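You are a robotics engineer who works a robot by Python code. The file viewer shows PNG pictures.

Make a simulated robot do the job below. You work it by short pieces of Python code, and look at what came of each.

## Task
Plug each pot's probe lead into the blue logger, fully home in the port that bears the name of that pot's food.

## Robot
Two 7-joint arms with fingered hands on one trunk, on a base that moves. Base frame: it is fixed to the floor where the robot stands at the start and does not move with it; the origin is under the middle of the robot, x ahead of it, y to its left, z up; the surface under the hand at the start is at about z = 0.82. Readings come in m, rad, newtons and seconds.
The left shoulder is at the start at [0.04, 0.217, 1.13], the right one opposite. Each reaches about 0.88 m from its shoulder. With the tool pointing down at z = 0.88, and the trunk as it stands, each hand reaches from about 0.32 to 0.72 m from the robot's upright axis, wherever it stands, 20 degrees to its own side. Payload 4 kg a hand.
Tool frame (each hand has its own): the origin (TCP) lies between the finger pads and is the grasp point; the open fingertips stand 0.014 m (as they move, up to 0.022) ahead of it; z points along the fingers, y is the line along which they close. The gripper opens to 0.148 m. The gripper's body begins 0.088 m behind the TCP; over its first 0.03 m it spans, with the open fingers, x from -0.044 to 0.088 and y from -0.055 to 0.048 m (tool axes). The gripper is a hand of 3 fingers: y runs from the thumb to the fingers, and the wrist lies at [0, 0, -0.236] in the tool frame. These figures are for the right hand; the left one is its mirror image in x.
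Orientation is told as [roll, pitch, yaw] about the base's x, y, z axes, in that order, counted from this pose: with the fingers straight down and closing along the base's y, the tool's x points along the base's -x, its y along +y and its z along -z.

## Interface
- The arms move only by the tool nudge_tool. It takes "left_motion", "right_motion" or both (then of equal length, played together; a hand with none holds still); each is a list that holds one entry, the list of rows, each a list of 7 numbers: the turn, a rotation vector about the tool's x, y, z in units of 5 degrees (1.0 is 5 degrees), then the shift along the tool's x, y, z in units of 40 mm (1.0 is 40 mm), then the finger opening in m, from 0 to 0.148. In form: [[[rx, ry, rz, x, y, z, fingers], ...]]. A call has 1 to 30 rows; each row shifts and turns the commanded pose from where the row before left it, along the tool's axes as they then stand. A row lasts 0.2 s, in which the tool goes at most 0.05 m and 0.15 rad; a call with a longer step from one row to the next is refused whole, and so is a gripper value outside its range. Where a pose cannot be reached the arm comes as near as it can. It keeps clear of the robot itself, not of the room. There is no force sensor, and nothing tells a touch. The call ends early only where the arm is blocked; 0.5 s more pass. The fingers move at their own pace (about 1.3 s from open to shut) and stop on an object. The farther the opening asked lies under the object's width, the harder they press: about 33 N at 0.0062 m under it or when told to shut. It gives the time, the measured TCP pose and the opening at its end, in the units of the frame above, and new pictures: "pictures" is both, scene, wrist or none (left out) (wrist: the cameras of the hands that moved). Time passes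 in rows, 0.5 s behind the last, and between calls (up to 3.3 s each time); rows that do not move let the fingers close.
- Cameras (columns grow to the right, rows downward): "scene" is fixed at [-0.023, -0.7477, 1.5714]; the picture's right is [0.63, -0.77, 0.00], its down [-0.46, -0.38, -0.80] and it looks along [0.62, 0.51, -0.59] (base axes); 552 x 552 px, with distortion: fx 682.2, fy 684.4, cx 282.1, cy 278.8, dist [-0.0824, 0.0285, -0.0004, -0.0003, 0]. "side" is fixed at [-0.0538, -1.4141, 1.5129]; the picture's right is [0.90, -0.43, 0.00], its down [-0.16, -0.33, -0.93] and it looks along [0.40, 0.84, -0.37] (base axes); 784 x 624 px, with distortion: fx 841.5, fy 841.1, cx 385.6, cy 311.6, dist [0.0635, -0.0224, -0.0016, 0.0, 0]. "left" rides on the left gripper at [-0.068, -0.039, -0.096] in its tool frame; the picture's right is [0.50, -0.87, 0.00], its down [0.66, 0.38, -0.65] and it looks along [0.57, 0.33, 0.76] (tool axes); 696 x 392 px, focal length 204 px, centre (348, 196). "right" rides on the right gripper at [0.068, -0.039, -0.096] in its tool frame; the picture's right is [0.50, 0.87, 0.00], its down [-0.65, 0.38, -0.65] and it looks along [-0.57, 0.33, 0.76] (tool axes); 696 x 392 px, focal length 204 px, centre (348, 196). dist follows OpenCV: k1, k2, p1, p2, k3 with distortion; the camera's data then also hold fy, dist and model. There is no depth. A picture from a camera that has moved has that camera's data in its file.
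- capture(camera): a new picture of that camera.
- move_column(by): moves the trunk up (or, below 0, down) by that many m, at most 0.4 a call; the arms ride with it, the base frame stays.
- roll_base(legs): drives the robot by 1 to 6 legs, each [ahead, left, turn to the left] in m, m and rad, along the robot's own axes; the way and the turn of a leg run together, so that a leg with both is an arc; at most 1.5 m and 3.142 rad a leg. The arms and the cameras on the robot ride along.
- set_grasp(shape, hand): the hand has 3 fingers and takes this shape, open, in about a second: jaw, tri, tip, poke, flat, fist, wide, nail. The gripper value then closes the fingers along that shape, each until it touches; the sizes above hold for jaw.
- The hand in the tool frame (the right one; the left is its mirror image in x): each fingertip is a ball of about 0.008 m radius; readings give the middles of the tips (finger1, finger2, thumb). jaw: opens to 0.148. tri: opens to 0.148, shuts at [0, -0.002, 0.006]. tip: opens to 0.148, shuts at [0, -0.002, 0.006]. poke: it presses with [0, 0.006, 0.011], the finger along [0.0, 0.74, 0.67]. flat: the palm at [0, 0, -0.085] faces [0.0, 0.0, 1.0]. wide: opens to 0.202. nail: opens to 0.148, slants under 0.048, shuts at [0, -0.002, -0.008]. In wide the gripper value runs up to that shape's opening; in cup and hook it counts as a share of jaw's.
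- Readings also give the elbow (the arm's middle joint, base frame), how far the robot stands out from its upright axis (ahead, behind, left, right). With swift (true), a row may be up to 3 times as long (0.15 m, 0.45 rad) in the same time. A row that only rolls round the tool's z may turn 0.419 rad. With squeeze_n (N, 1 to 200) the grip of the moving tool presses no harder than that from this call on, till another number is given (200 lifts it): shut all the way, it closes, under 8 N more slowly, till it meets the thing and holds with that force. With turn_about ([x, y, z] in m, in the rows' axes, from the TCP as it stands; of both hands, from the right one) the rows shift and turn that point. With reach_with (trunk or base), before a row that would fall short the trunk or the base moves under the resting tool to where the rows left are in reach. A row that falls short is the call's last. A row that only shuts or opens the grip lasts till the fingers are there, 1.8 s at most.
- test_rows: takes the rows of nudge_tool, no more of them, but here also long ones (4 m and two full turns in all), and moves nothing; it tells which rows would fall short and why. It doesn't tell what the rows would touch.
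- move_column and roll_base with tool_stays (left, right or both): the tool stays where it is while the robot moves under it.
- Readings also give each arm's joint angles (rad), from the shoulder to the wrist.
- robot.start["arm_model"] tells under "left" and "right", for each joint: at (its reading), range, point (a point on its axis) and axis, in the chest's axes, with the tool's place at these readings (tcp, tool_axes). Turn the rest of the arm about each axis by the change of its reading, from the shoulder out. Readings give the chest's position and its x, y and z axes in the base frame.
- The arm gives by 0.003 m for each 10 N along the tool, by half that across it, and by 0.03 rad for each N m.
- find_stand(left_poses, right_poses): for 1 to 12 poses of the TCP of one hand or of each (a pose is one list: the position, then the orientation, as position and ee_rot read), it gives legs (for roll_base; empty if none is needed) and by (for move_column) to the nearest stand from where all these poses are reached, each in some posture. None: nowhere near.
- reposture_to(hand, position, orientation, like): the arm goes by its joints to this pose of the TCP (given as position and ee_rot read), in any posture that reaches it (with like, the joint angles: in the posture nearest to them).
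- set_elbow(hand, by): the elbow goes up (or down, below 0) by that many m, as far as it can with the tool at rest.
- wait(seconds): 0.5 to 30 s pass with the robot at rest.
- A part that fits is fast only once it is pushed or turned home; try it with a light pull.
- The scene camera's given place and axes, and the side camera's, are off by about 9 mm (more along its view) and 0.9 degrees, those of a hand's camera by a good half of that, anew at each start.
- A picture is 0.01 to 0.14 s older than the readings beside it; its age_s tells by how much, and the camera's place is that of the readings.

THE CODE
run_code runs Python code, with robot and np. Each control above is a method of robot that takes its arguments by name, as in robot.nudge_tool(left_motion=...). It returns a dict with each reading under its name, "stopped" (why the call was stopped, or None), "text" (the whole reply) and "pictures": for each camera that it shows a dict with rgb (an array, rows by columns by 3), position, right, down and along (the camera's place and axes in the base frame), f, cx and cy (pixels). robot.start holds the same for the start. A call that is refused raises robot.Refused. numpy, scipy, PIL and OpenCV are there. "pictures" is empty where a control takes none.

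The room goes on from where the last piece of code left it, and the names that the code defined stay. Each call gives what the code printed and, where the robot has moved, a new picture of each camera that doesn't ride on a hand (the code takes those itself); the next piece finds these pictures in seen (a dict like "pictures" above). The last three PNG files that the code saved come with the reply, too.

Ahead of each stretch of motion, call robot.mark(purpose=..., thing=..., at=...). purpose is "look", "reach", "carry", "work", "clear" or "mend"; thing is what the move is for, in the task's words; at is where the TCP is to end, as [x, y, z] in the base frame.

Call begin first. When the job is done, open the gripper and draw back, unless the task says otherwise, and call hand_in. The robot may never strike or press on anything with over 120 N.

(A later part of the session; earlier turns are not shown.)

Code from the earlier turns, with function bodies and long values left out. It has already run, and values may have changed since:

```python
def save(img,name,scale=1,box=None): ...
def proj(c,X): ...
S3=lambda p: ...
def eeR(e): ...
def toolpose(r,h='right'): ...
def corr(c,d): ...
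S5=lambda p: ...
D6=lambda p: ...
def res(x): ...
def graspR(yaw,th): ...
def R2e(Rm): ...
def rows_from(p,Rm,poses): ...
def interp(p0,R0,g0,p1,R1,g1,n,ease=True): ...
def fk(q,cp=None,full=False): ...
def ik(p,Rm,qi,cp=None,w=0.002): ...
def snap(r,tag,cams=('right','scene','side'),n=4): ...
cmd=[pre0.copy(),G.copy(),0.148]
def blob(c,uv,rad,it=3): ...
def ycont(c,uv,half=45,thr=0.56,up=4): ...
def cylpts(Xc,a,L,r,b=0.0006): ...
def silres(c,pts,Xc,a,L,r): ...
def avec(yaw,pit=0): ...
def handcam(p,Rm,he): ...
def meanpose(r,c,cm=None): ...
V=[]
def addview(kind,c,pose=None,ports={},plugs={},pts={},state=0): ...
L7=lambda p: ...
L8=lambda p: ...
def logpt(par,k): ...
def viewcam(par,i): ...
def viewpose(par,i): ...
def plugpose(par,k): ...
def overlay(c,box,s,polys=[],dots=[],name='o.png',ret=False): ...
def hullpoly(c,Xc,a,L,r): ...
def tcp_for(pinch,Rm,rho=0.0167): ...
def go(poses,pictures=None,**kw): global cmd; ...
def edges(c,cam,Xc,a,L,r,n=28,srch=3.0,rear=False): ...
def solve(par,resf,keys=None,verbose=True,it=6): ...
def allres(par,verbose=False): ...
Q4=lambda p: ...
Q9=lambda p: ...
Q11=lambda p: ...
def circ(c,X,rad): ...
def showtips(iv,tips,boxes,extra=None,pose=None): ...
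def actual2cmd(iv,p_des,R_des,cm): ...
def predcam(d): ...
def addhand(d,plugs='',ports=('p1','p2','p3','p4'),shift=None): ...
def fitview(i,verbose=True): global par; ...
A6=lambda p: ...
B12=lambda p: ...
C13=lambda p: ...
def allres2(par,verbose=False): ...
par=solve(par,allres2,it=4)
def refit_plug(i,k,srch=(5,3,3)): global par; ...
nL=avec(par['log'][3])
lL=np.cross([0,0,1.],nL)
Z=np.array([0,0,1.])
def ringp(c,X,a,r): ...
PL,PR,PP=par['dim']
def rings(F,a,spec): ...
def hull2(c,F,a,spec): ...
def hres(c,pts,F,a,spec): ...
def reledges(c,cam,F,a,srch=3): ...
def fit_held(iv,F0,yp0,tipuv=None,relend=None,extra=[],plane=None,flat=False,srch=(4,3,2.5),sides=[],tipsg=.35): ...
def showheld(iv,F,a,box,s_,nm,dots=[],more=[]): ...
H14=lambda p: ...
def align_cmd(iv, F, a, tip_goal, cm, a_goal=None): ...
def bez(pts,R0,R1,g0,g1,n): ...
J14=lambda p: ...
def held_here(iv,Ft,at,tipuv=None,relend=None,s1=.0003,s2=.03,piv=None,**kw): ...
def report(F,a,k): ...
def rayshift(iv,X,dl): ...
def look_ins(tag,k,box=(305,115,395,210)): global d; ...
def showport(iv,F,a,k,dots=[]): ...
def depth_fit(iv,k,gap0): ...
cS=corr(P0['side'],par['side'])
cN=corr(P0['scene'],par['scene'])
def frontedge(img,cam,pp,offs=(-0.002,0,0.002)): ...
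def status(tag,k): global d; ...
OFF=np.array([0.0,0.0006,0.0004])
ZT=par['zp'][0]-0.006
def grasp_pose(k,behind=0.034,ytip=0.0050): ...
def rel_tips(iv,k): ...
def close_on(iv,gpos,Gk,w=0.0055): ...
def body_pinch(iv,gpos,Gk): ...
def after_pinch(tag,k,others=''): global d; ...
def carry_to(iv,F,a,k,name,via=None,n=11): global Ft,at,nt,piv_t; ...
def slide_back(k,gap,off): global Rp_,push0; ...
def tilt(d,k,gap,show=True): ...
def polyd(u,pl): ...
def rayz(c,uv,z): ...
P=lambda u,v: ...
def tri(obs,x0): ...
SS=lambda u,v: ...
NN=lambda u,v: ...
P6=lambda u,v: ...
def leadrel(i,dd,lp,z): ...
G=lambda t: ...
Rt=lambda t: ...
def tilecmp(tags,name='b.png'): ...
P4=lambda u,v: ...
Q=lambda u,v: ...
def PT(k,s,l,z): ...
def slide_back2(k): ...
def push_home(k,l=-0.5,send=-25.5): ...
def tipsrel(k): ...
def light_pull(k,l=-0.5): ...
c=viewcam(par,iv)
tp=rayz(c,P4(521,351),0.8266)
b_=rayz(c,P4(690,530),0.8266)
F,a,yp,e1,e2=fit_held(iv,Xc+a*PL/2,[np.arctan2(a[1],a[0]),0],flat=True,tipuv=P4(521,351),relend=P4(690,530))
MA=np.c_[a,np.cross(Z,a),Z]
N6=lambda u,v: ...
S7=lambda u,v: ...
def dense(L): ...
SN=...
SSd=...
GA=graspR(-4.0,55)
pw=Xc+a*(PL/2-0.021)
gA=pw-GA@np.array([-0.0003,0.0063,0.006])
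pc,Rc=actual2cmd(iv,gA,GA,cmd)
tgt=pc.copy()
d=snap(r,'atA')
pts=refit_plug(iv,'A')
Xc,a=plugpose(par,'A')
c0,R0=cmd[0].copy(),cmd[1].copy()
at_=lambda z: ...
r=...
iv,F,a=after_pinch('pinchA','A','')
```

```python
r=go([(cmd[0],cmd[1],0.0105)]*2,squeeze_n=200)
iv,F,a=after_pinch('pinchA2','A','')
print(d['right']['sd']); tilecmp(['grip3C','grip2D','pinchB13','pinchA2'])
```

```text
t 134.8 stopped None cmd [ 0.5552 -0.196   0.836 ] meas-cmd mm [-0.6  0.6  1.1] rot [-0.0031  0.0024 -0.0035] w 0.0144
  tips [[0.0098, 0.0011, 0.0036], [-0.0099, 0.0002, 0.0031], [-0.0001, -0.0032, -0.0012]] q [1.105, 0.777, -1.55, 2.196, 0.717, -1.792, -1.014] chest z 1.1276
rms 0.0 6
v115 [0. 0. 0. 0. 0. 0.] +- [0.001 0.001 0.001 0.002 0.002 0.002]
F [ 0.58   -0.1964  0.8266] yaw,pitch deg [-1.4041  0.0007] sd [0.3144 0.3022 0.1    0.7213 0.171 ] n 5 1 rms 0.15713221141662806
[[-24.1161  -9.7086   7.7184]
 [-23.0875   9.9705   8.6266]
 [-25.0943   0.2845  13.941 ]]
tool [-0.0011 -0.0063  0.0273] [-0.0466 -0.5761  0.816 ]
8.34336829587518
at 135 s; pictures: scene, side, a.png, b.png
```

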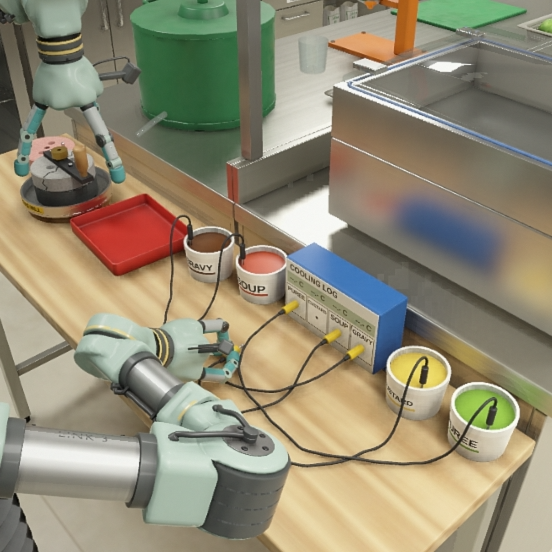

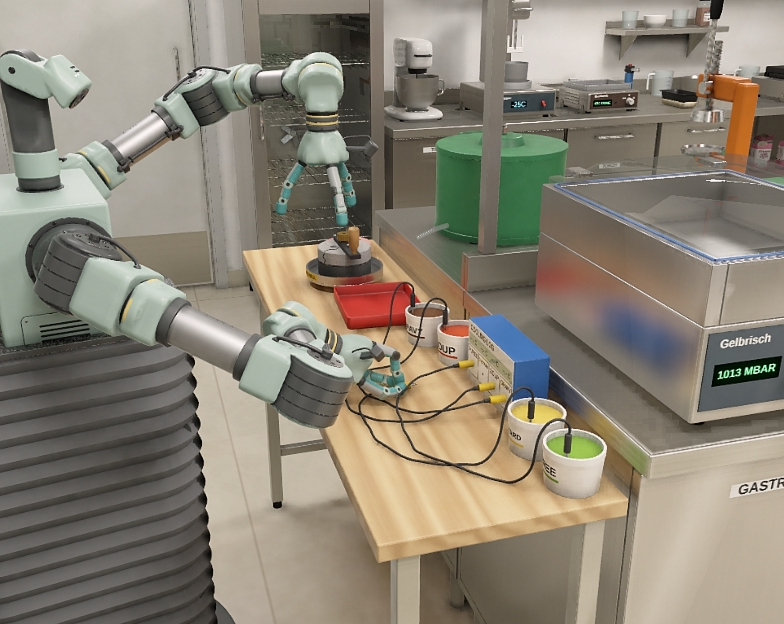

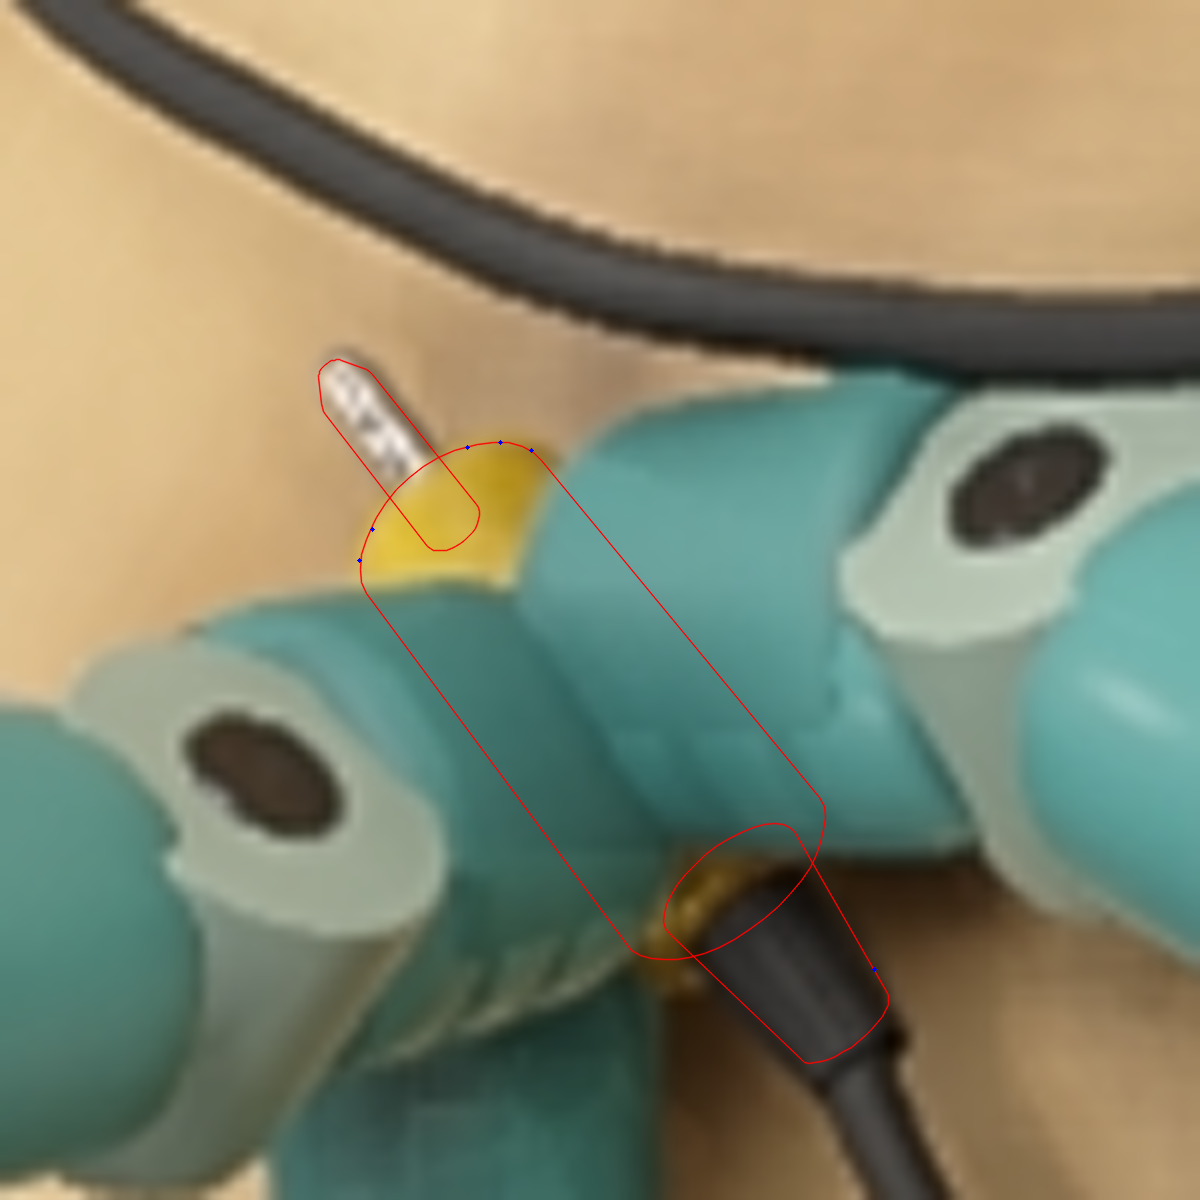

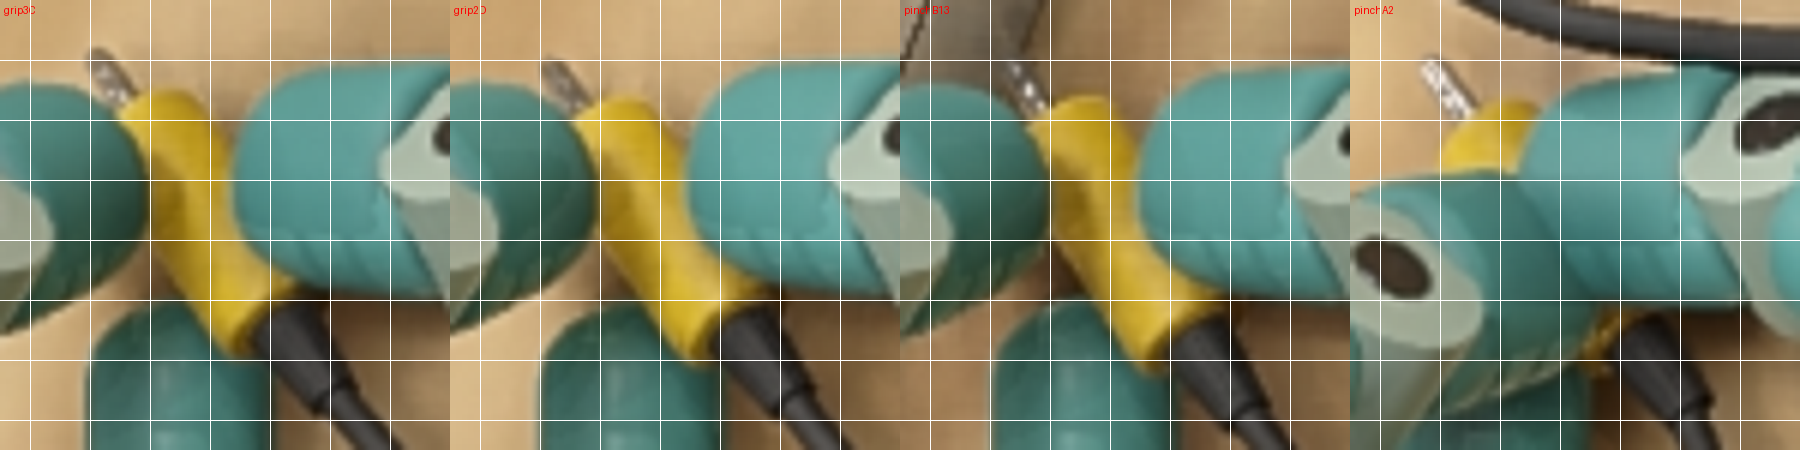

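```python
c0,R0=cmd[0].copy(),cmd[1].copy(); a=avec(np.radians(-3),0)
robot.mark(purpose='mend',thing='custard probe lead plug',at=(c0+OFF).tolist())
at_=lambda z:np.r_[c0[:2]+a[:2]*0.0012,z]
r=go([(at_(0.8380),R0,0.0185),(at_(0.8385),R0,0.0185),(at_(0.8378),R0,0.0150),(at_(0.8372),R0,0.0150),(at_(0.8365),R0,0.0116),(at_(0.8361),R0,0.0116),(at_(0.8361),R0,0.0116)],squeeze_n=200)
iv,F,a=after_pinch('pinchA3','A','')
print(d['right']['sd']); tilecmp(['grip3C','grip2D','pinchB13','pinchA3'])
```

```text
t 137.6 stopped None cmd [ 0.5564 -0.1961  0.8361] meas-cmd mm [0.2 0.1 2. ] rot [-0.0022  0.0004 -0.0065] w 0.0097
  tips [[0.0106, 0.0007, 0.0043], [-0.0092, 0.0022, 0.0047], [0.0004, -0.0069, 0.0031]] q [1.107, 0.775, -1.548, 2.192, 0.717, -1.789, -1.018] chest z 1.1276
rms 0.0 6
v116 [0. 0. 0. 0. 0. 0.] +- [0.001 0.001 0.001 0.002 0.002 0.002]
F [ 0.5791 -0.1994  0.8266] yaw,pitch deg [-5.5044 -0.0001] sd [0.8475 1.024  0.1    1.7981 0.171 ] n 2 5 rms 0.1240298781254322
[[-20.3518  -9.1764   8.0602]
 [-21.3302  10.5983   6.4943]
 [-17.2033   1.1346  14.9166]]
tool [ 0.0018 -0.0045  0.0257] [ 0.0225 -0.5737  0.8187]
5.396885263715684
at 138 s; pictures: scene, side, a.png, b.png
```

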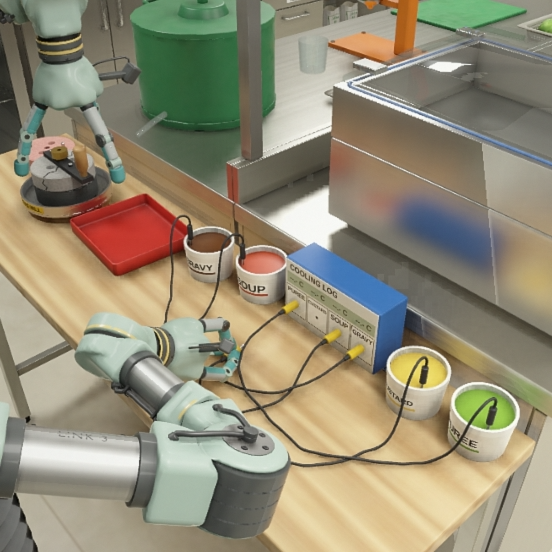

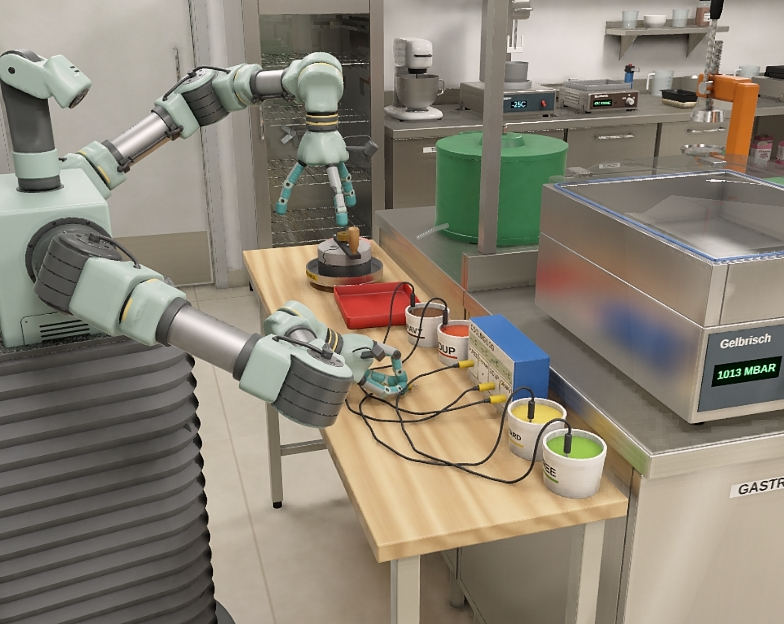

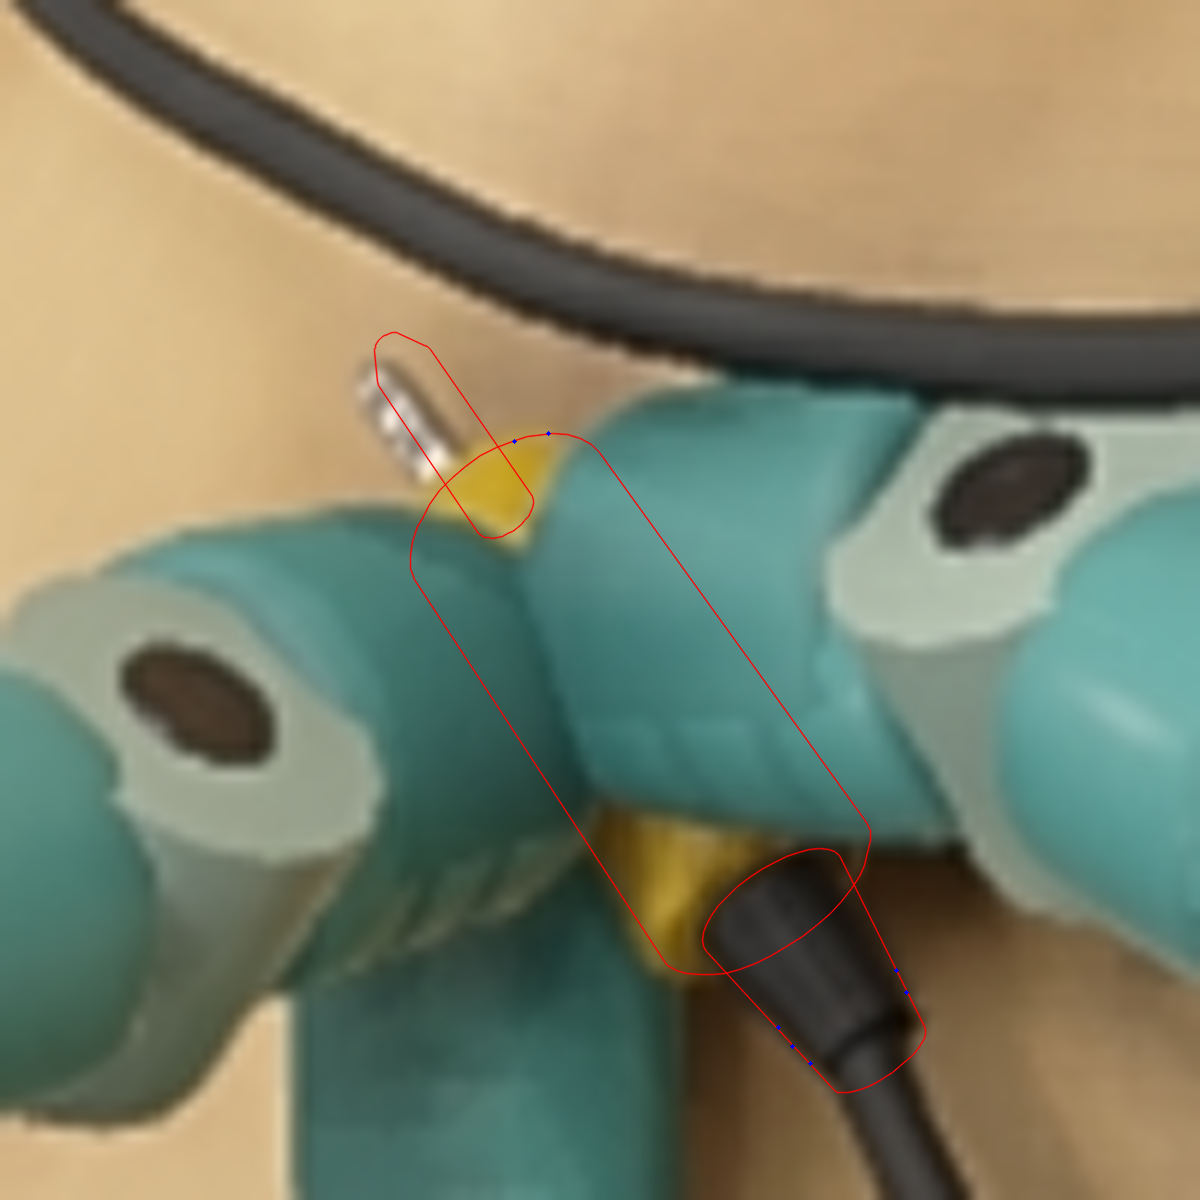

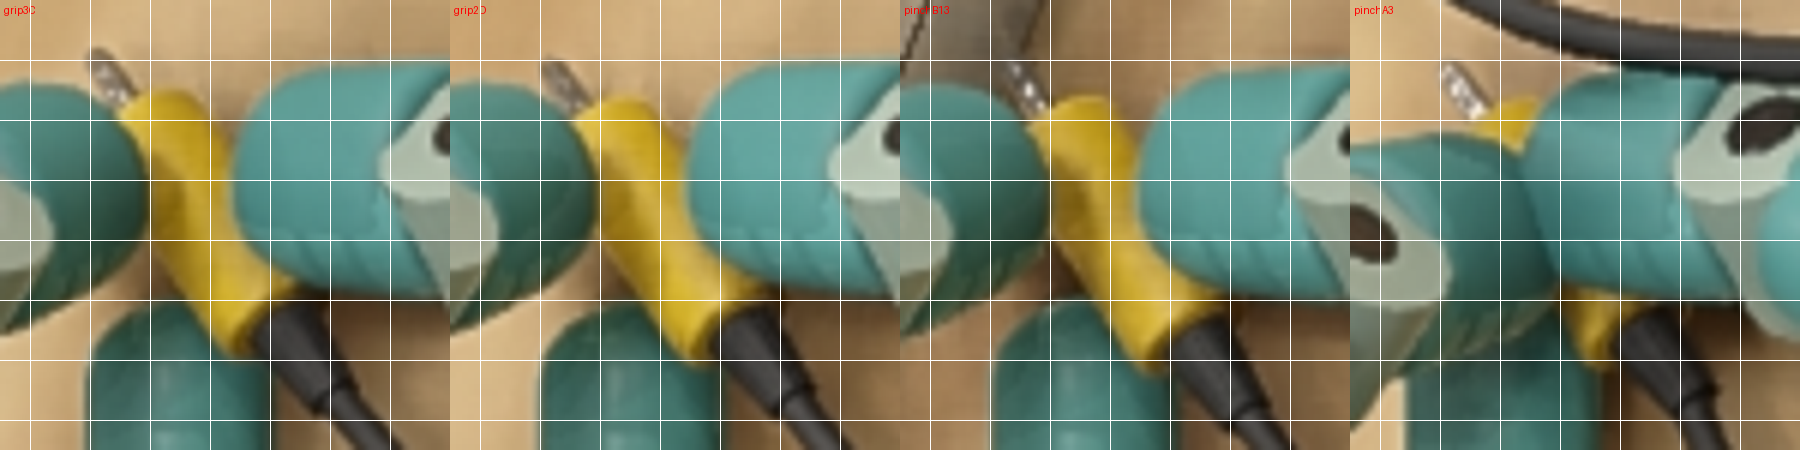

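```python
r=go([(cmd[0],cmd[1],0.0116)]*3,squeeze_n=2)
iv,F,a=after_pinch('pinchA4','A','')
print(d['right']['sd']); tilecmp(['grip3C','grip2D','pinchB13','pinchA4'])
```

```text
t 138.8 stopped None cmd [ 0.5564 -0.1961  0.8361] meas-cmd mm [0.6 0.6 0.8] rot [-0.0034 -0.0026 -0.0035] w 0.0122
  tips [[0.0137, 0.0071, 0.0061], [-0.0133, 0.007, 0.0065], [0.0, -0.0138, 0.0065]] q [1.107, 0.775, -1.548, 2.19, 0.716, -1.787, -1.018] chest z 1.1276
rms 0.0 6
v117 [0. 0. 0. 0. 0. 0.] +- [0.001 0.001 0.001 0.002 0.002 0.002]
F [ 0.579  -0.1984  0.8266] yaw,pitch deg [-3.1786 -0.0005] sd [0.3329 0.1722 0.0998 0.3856 0.171 ] n 11 7 rms 0.2334504587667872
[[-22.4147 -12.3133   1.6025]
 [-21.5791  14.6752   1.297 ]
 [ -9.9005   1.279   18.4341]]
tool [ 0.001  -0.0044  0.0252] [-0.0167 -0.5721  0.82  ]
7.220206608995009
at 139 s; pictures: scene, side, a.png, b.png
```

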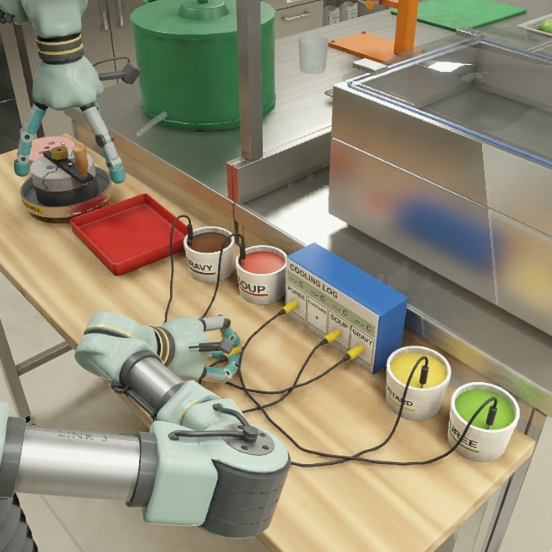

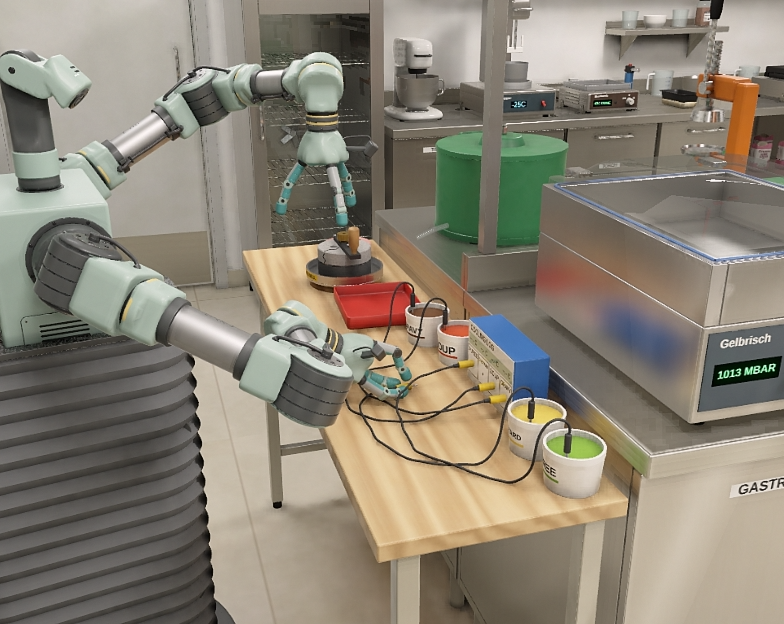

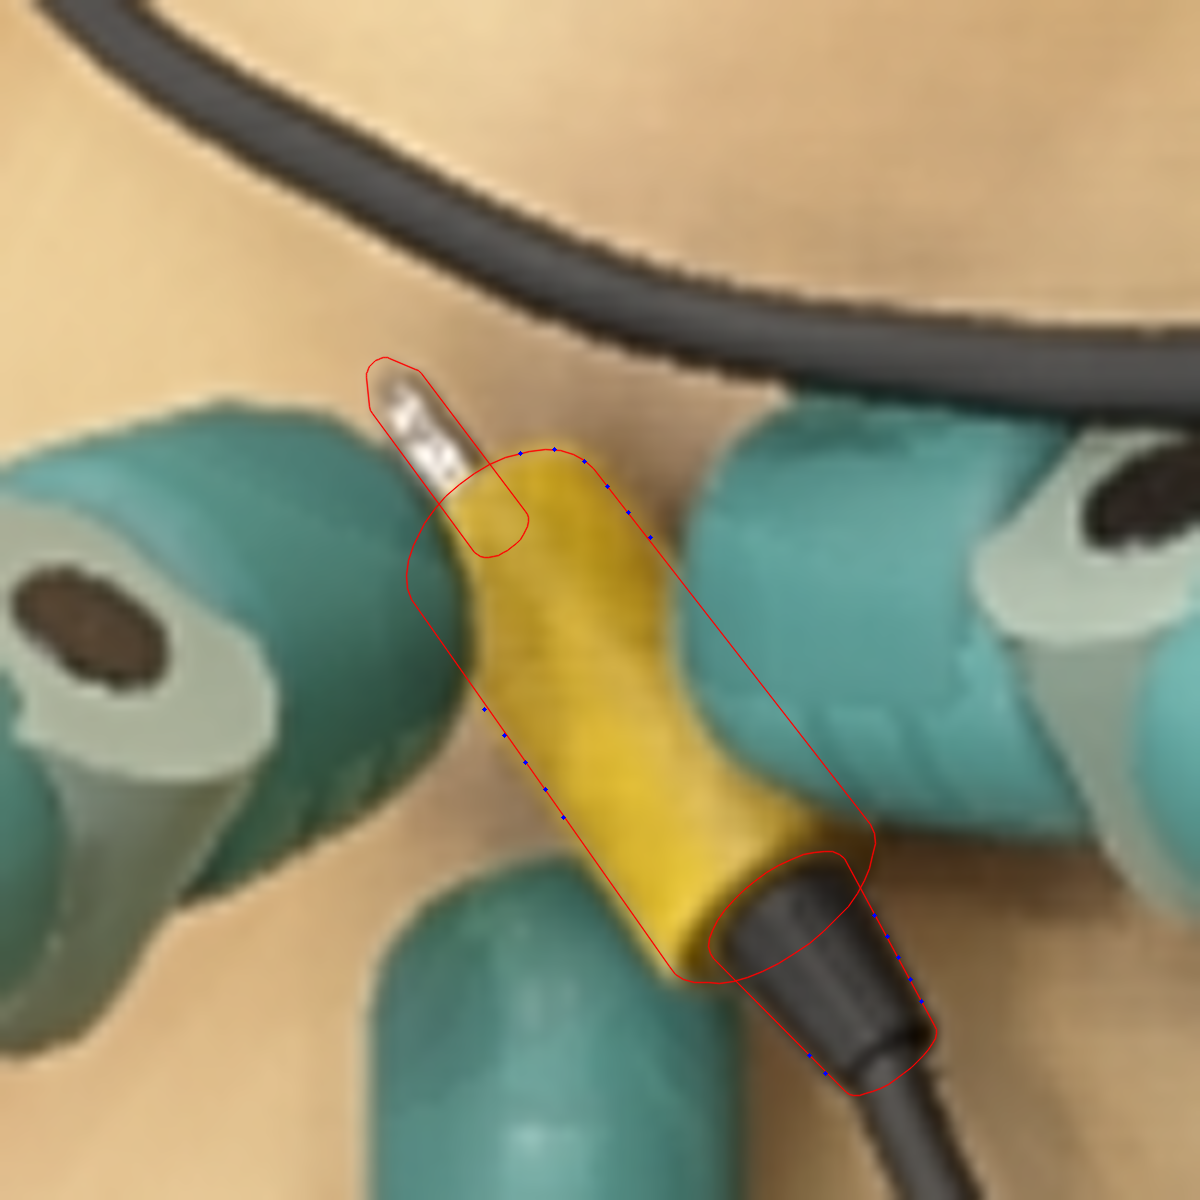

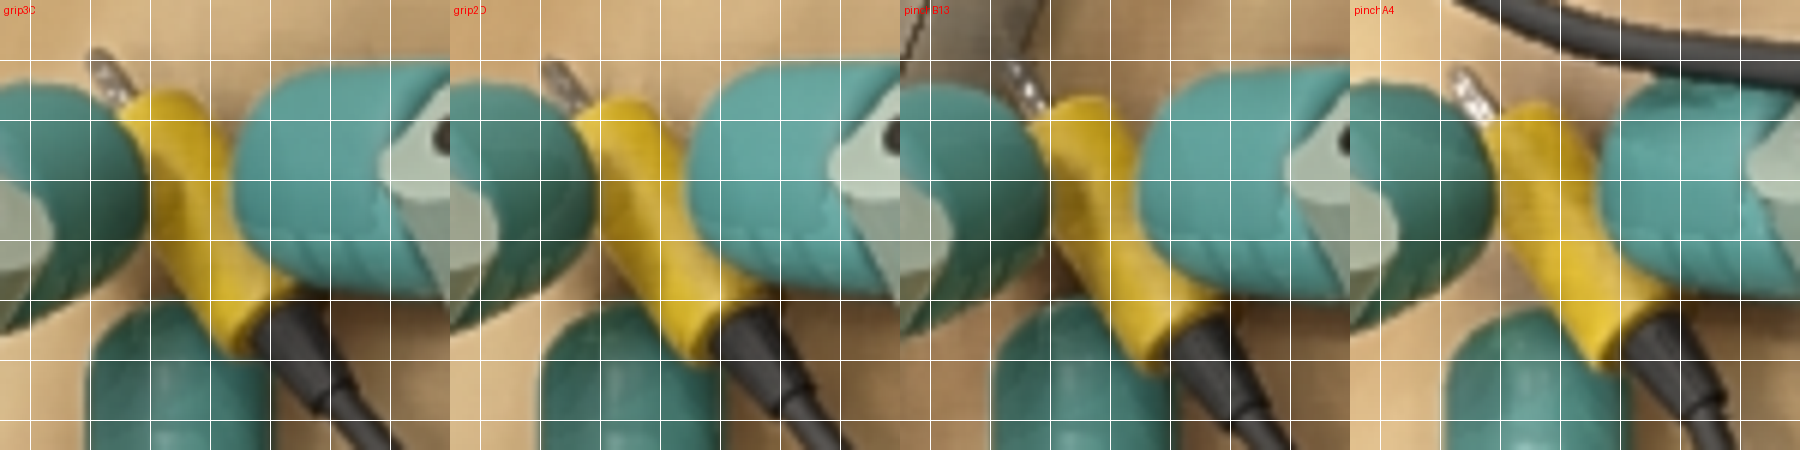

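```python
r=go([(cmd[0],cmd[1],0.0116)]*2,squeeze_n=200)
t=np.array(r['right_fingertips']); ok=t[2,1]<-0.0118 and min(t[:2,1])>0.004
iv,F,a=after_pinch('pinchA5','A','')
if ok:
    F0=F-a*0.0004; p,Rm=viewpose(par,iv); Ft=Rm.T@(F0-p); at=Rm.T@a; piv_t=Rm.T@(F0-a*0.022-p); nt=Rm.T@np.cross(Z,a)
    pp=logpt(par,'p2')
    robot.mark(purpose='carry',thing='custard probe lead plug',at=(pp-nL*0.043+Z*0.012).tolist())
    c0=cmd[0].copy(); g=cmd[2]; R0=cmd[1].copy()
    r=go([(c0+Z*0.003,R0,g),(c0+Z*0.007+lL*0.001,R0,g),(c0+Z*0.012+lL*0.002,R0,g)])
    d=snap(r,'liftA'); d['cmd']=(cmd[0].copy(),cmd[1].copy()); iv=addhand(d,'',ports=())
    save(d['right'],'a.png',12,(300,110,400,210)); tilecmp(['liftC','preinsB3','pinchA5','liftA'])
```

```text
t 139.7 stopped None cmd [ 0.5564 -0.1961  0.8361] meas-cmd mm [0.4 0.7 0.6] rot [-0.0014 -0.0027 -0.0035] w 0.0124
  tips [[0.0137, 0.0071, 0.0061], [-0.0133, 0.007, 0.0065], [0.0, -0.0138, 0.0065]] q [1.107, 0.775, -1.548, 2.192, 0.716, -1.787, -1.018] chest z 1.1276
rms 0.0 6
v118 [0. 0. 0. 0. 0. 0.] +- [0.001 0.001 0.001 0.002 0.002 0.002]
F [ 0.5788 -0.1983  0.8266] yaw,pitch deg [-3.5001 -0.0008] sd [0.3361 0.1736 0.0999 0.3812 0.171 ] n 11 8 rms 0.32445759247334444
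[[-22.3606 -12.4157   1.4461]
 [-21.6794  14.5775   1.1728]
 [ -9.9186   1.2277  18.2898]]
tool [ 0.001  -0.0045  0.0251] [-0.011  -0.5724  0.8199]
t 140.9 stopped None cmd [ 0.5567 -0.1941  0.8481] meas-cmd mm [-0.7  0.5  0.4] rot [ 0.0008  0.0012 -0.0055] w 0.0112
  tips [[0.0126, 0.0081, 0.0072], [-0.013, 0.0083, 0.006], [0.0, -0.0138, 0.0065]] q [1.124, 0.771, -1.534, 2.21, 0.759, -1.82, -1.014] chest z 1.1275
rms 0.0 6
v119 [0. 0. 0. 0. 0. 0.] +- [0.001 0.001 0.001 0.002 0.002 0.002]
at 141 s; pictures: scene, side, a.png, b.png
```

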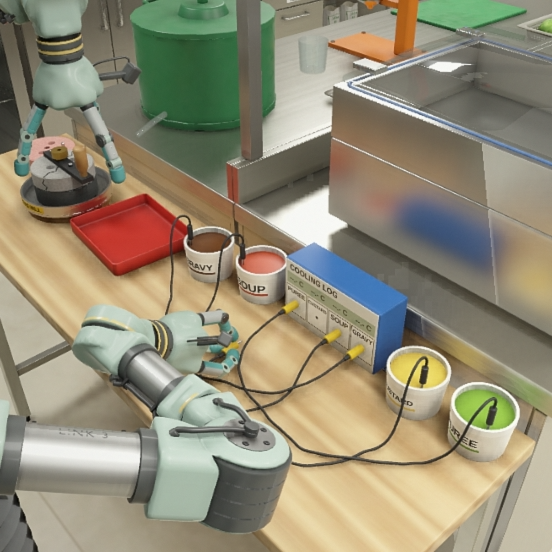

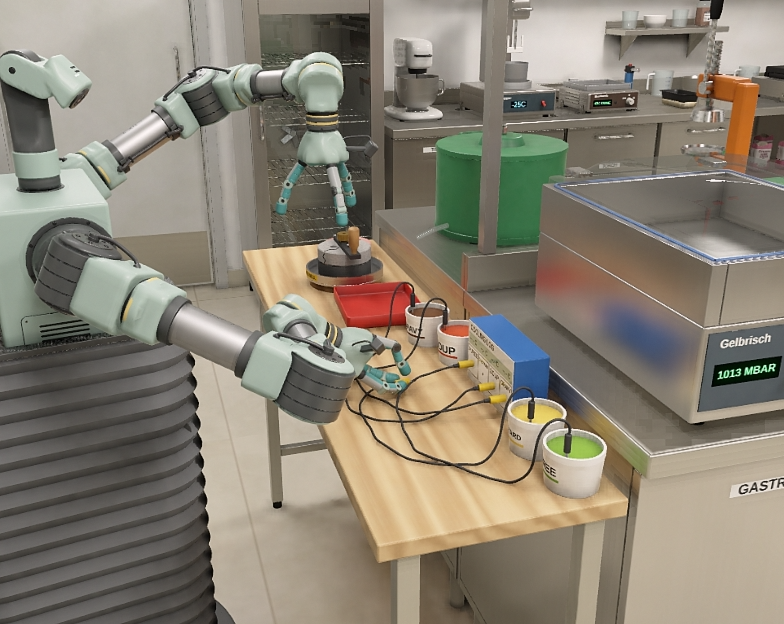

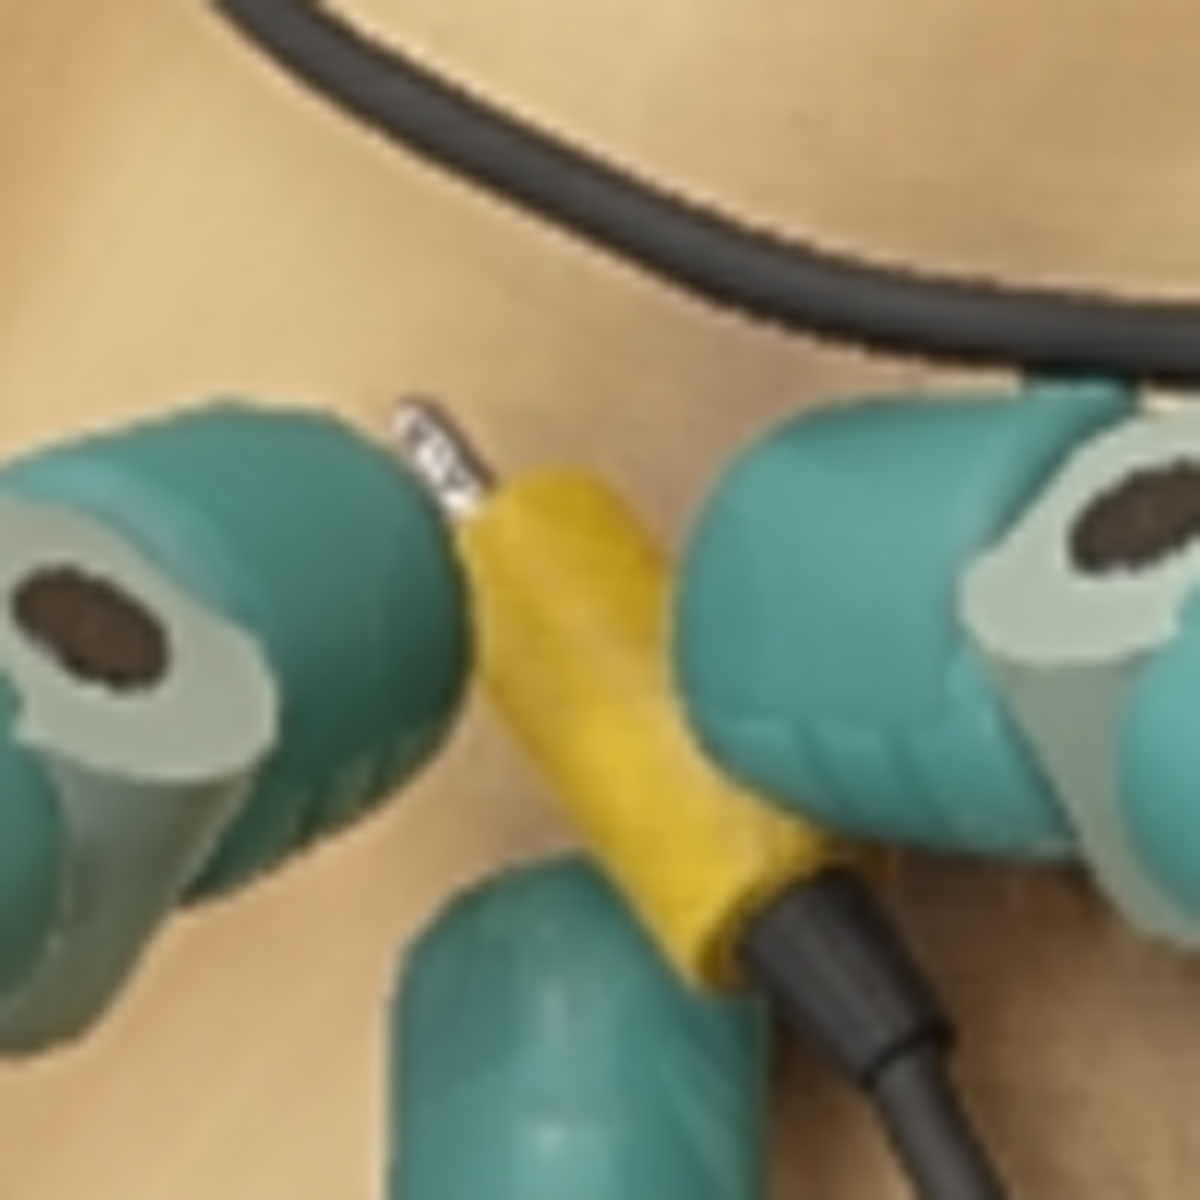

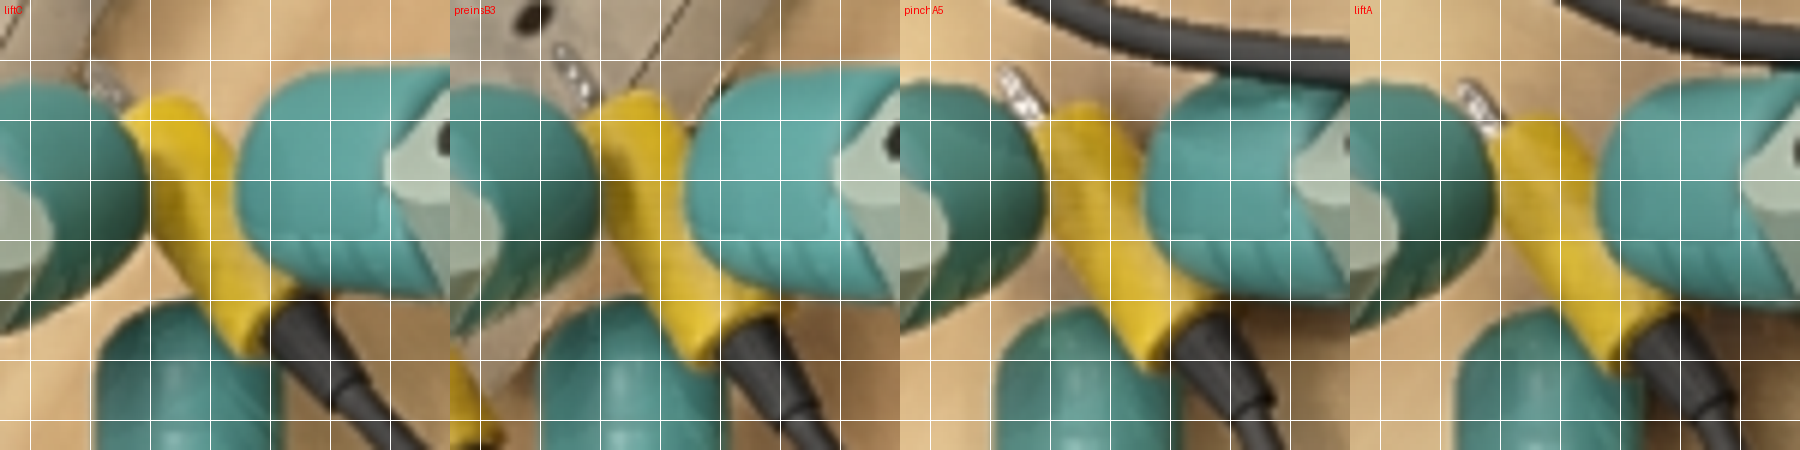

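```python
Q=lambda u,v:np.array([300+u/12-.5,110+v/12-.5])
F,a,e1,e2=held_here(iv,Ft,at,tipuv=Q(408,405),relend=Q(905,1048),s2=.02); showheld(iv,F,a,(300,110,400,210),8,'c.png',[e1,e2])
p,Rm=viewpose(par,iv); print('tool',Rm.T@(F-p),Rm.T@a,'before',Ft,at)
pp=logpt(par,'p2')
pc,Rc=align_cmd(iv,F,a,pp-nL*0.0065+Z*0.0004,cmd,a_goal=avec(par['log'][3],-0.02)); print(pc)
c1=cmd[0].copy()
ps=bez([c1,c1+Z*0.055+a*0.004,np.array([0.595,-0.250,0.900]),pc-nL*0.022+Z*0.006,pc],cmd[1],Rc,cmd[2],cmd[2],11)
Ftn=Rm.T@(F-p); atn=Rm.T@a
for q,R_,g in ps: print(q, 'pin',q+R_@(Ftn+atn*.014), 'tipR',q+R_@np.array([.012,.007,.006]),'tipL',q+R_@np.array([-.012,.007,.006]))
```

```text
F [ 0.5787 -0.1948  0.8356] yaw,pitch deg [-0.461  -2.6766] sd [0.3436 0.2418 0.4134 0.4335 0.6625] n 11 1 rms 0.728355258554337
tool [-0.0003 -0.0025  0.0264] [-0.0642 -0.5359  0.8419] before [ 0.001  -0.0043  0.0248] [-0.011  -0.5724  0.8199]
[ 0.6449 -0.264   0.8717]
[ 0.558  -0.1949  0.8583] pin [ 0.595  -0.1965  0.8446] tipR [ 0.558  -0.207   0.8492] tipL [ 0.5597 -0.183   0.8491]
[ 0.5613 -0.1986  0.8704] pin [ 0.5983 -0.2007  0.8568] tipR [ 0.5612 -0.2107  0.8613] tipL [ 0.5632 -0.1868  0.8612]
[ 0.5675 -0.2062  0.8811] pin [ 0.6045 -0.2088  0.8675] tipR [ 0.5672 -0.2183  0.872 ] tipL [ 0.5696 -0.1944  0.8718]
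[ 0.5766 -0.2173  0.888 ] pin [ 0.6136 -0.2205  0.8746] tipR [ 0.5761 -0.2293  0.8789] tipL [ 0.5789 -0.2055  0.8788]
[ 0.588  -0.2299  0.8905] pin [ 0.625  -0.2338  0.8772] tipR [ 0.5874 -0.2419  0.8814] tipL [ 0.5906 -0.2182  0.8813]
[ 0.6005 -0.2418  0.889 ] pin [ 0.6375 -0.2463  0.8758] tipR [ 0.5997 -0.2538  0.8799] tipL [ 0.6034 -0.2301  0.8797]
[ 0.613  -0.2512  0.885 ] pin [ 0.6499 -0.2565  0.8719] tipR [ 0.612  -0.2633  0.8759] tipL [ 0.616  -0.2397  0.8757]
[ 0.6242 -0.2576  0.8802] pin [ 0.661  -0.2635  0.8672] tipR [ 0.623  -0.2697  0.8711] tipL [ 0.6275 -0.2461  0.8709]
[ 0.6335 -0.2613  0.876 ] pin [ 0.6703 -0.2677  0.8631] tipR [ 0.6321 -0.2734  0.8669] tipL [ 0.6369 -0.2499  0.8668]
[ 0.6405 -0.2632  0.8732] pin [ 0.6772 -0.27    0.8604] tipR [ 0.639  -0.2752  0.8641] tipL [ 0.6441 -0.2518  0.8639]
[ 0.6449 -0.264   0.8717] pin [ 0.6816 -0.2712  0.859 ] tipR [ 0.6434 -0.2761  0.8627] tipL [ 0.6486 -0.2526  0.8625]
at 141 s; pictures: c.png
```

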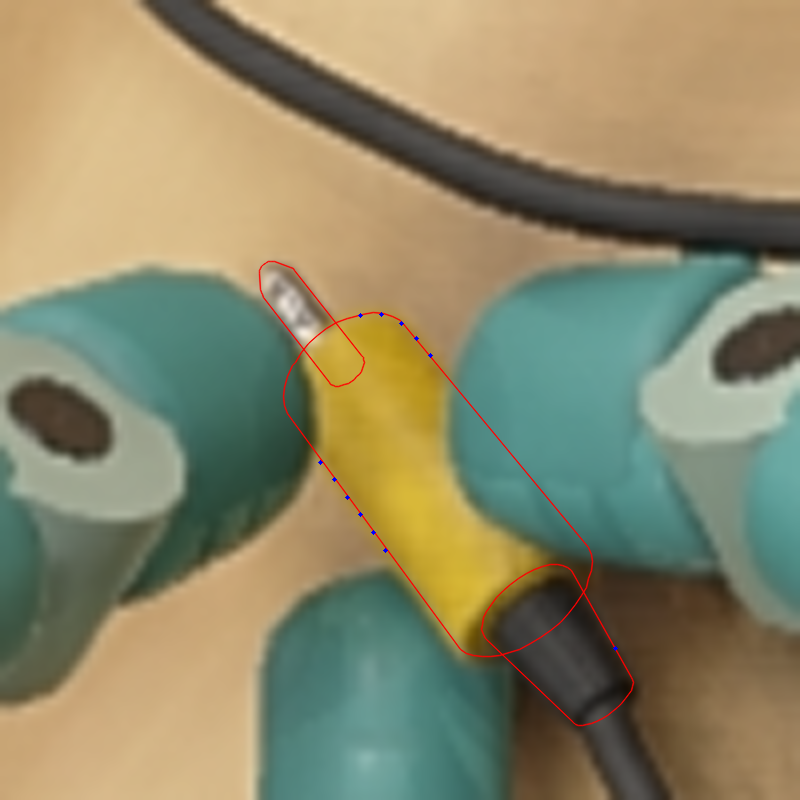

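```python
Ft,at=Ftn,atn; piv_t=Rm.T@(F-a*0.022-p); nt=Rm.T@np.cross(Z,a); nt/=np.linalg.norm(nt)
robot.mark(purpose='carry',thing='custard probe lead plug',at=(pc+OFF).tolist())
r=go(ps)
d=snap(r,'preinsA',n=3); d['cmd']=(cmd[0].copy(),cmd[1].copy()); iv=addhand(d,'',ports=('p2',)); print(V[iv]['pts'])
save(d['right'],'a.png',12,(305,115,395,210))
u=proj(cS,pp).astype(int); print(u); save(d['side'],'b.png',24,(u[0]-25,u[1]-12,u[0]+10,u[1]+14)); save(d['right'],'c.png',4,(230,0,500,290))
```

```text
t 143.8 stopped None cmd [ 0.6449 -0.264   0.8717] meas-cmd mm [-0.7  0.  -0.8] rot [0.0032 0.0036 0.0018] w 0.0119
  tips [[0.0124, 0.0068, 0.0056], [-0.0114, 0.0074, 0.0052], [0.0, -0.0138, 0.0065]] q [1.208, 0.791, -1.471, 1.909, 0.766, -1.6, -1.175] chest z 1.1275
rms 0.28978005196122136 8
v120 [-0.0005  0.0005 -0.0004  0.      0.0001  0.0001] +- [0.0008 0.0003 0.0006 0.002  0.002  0.002 ]
{'p2': array([328.1803, 136.9475])}
[482 373]
at 144 s; pictures: scene, side, a.png, b.png, c.png
```

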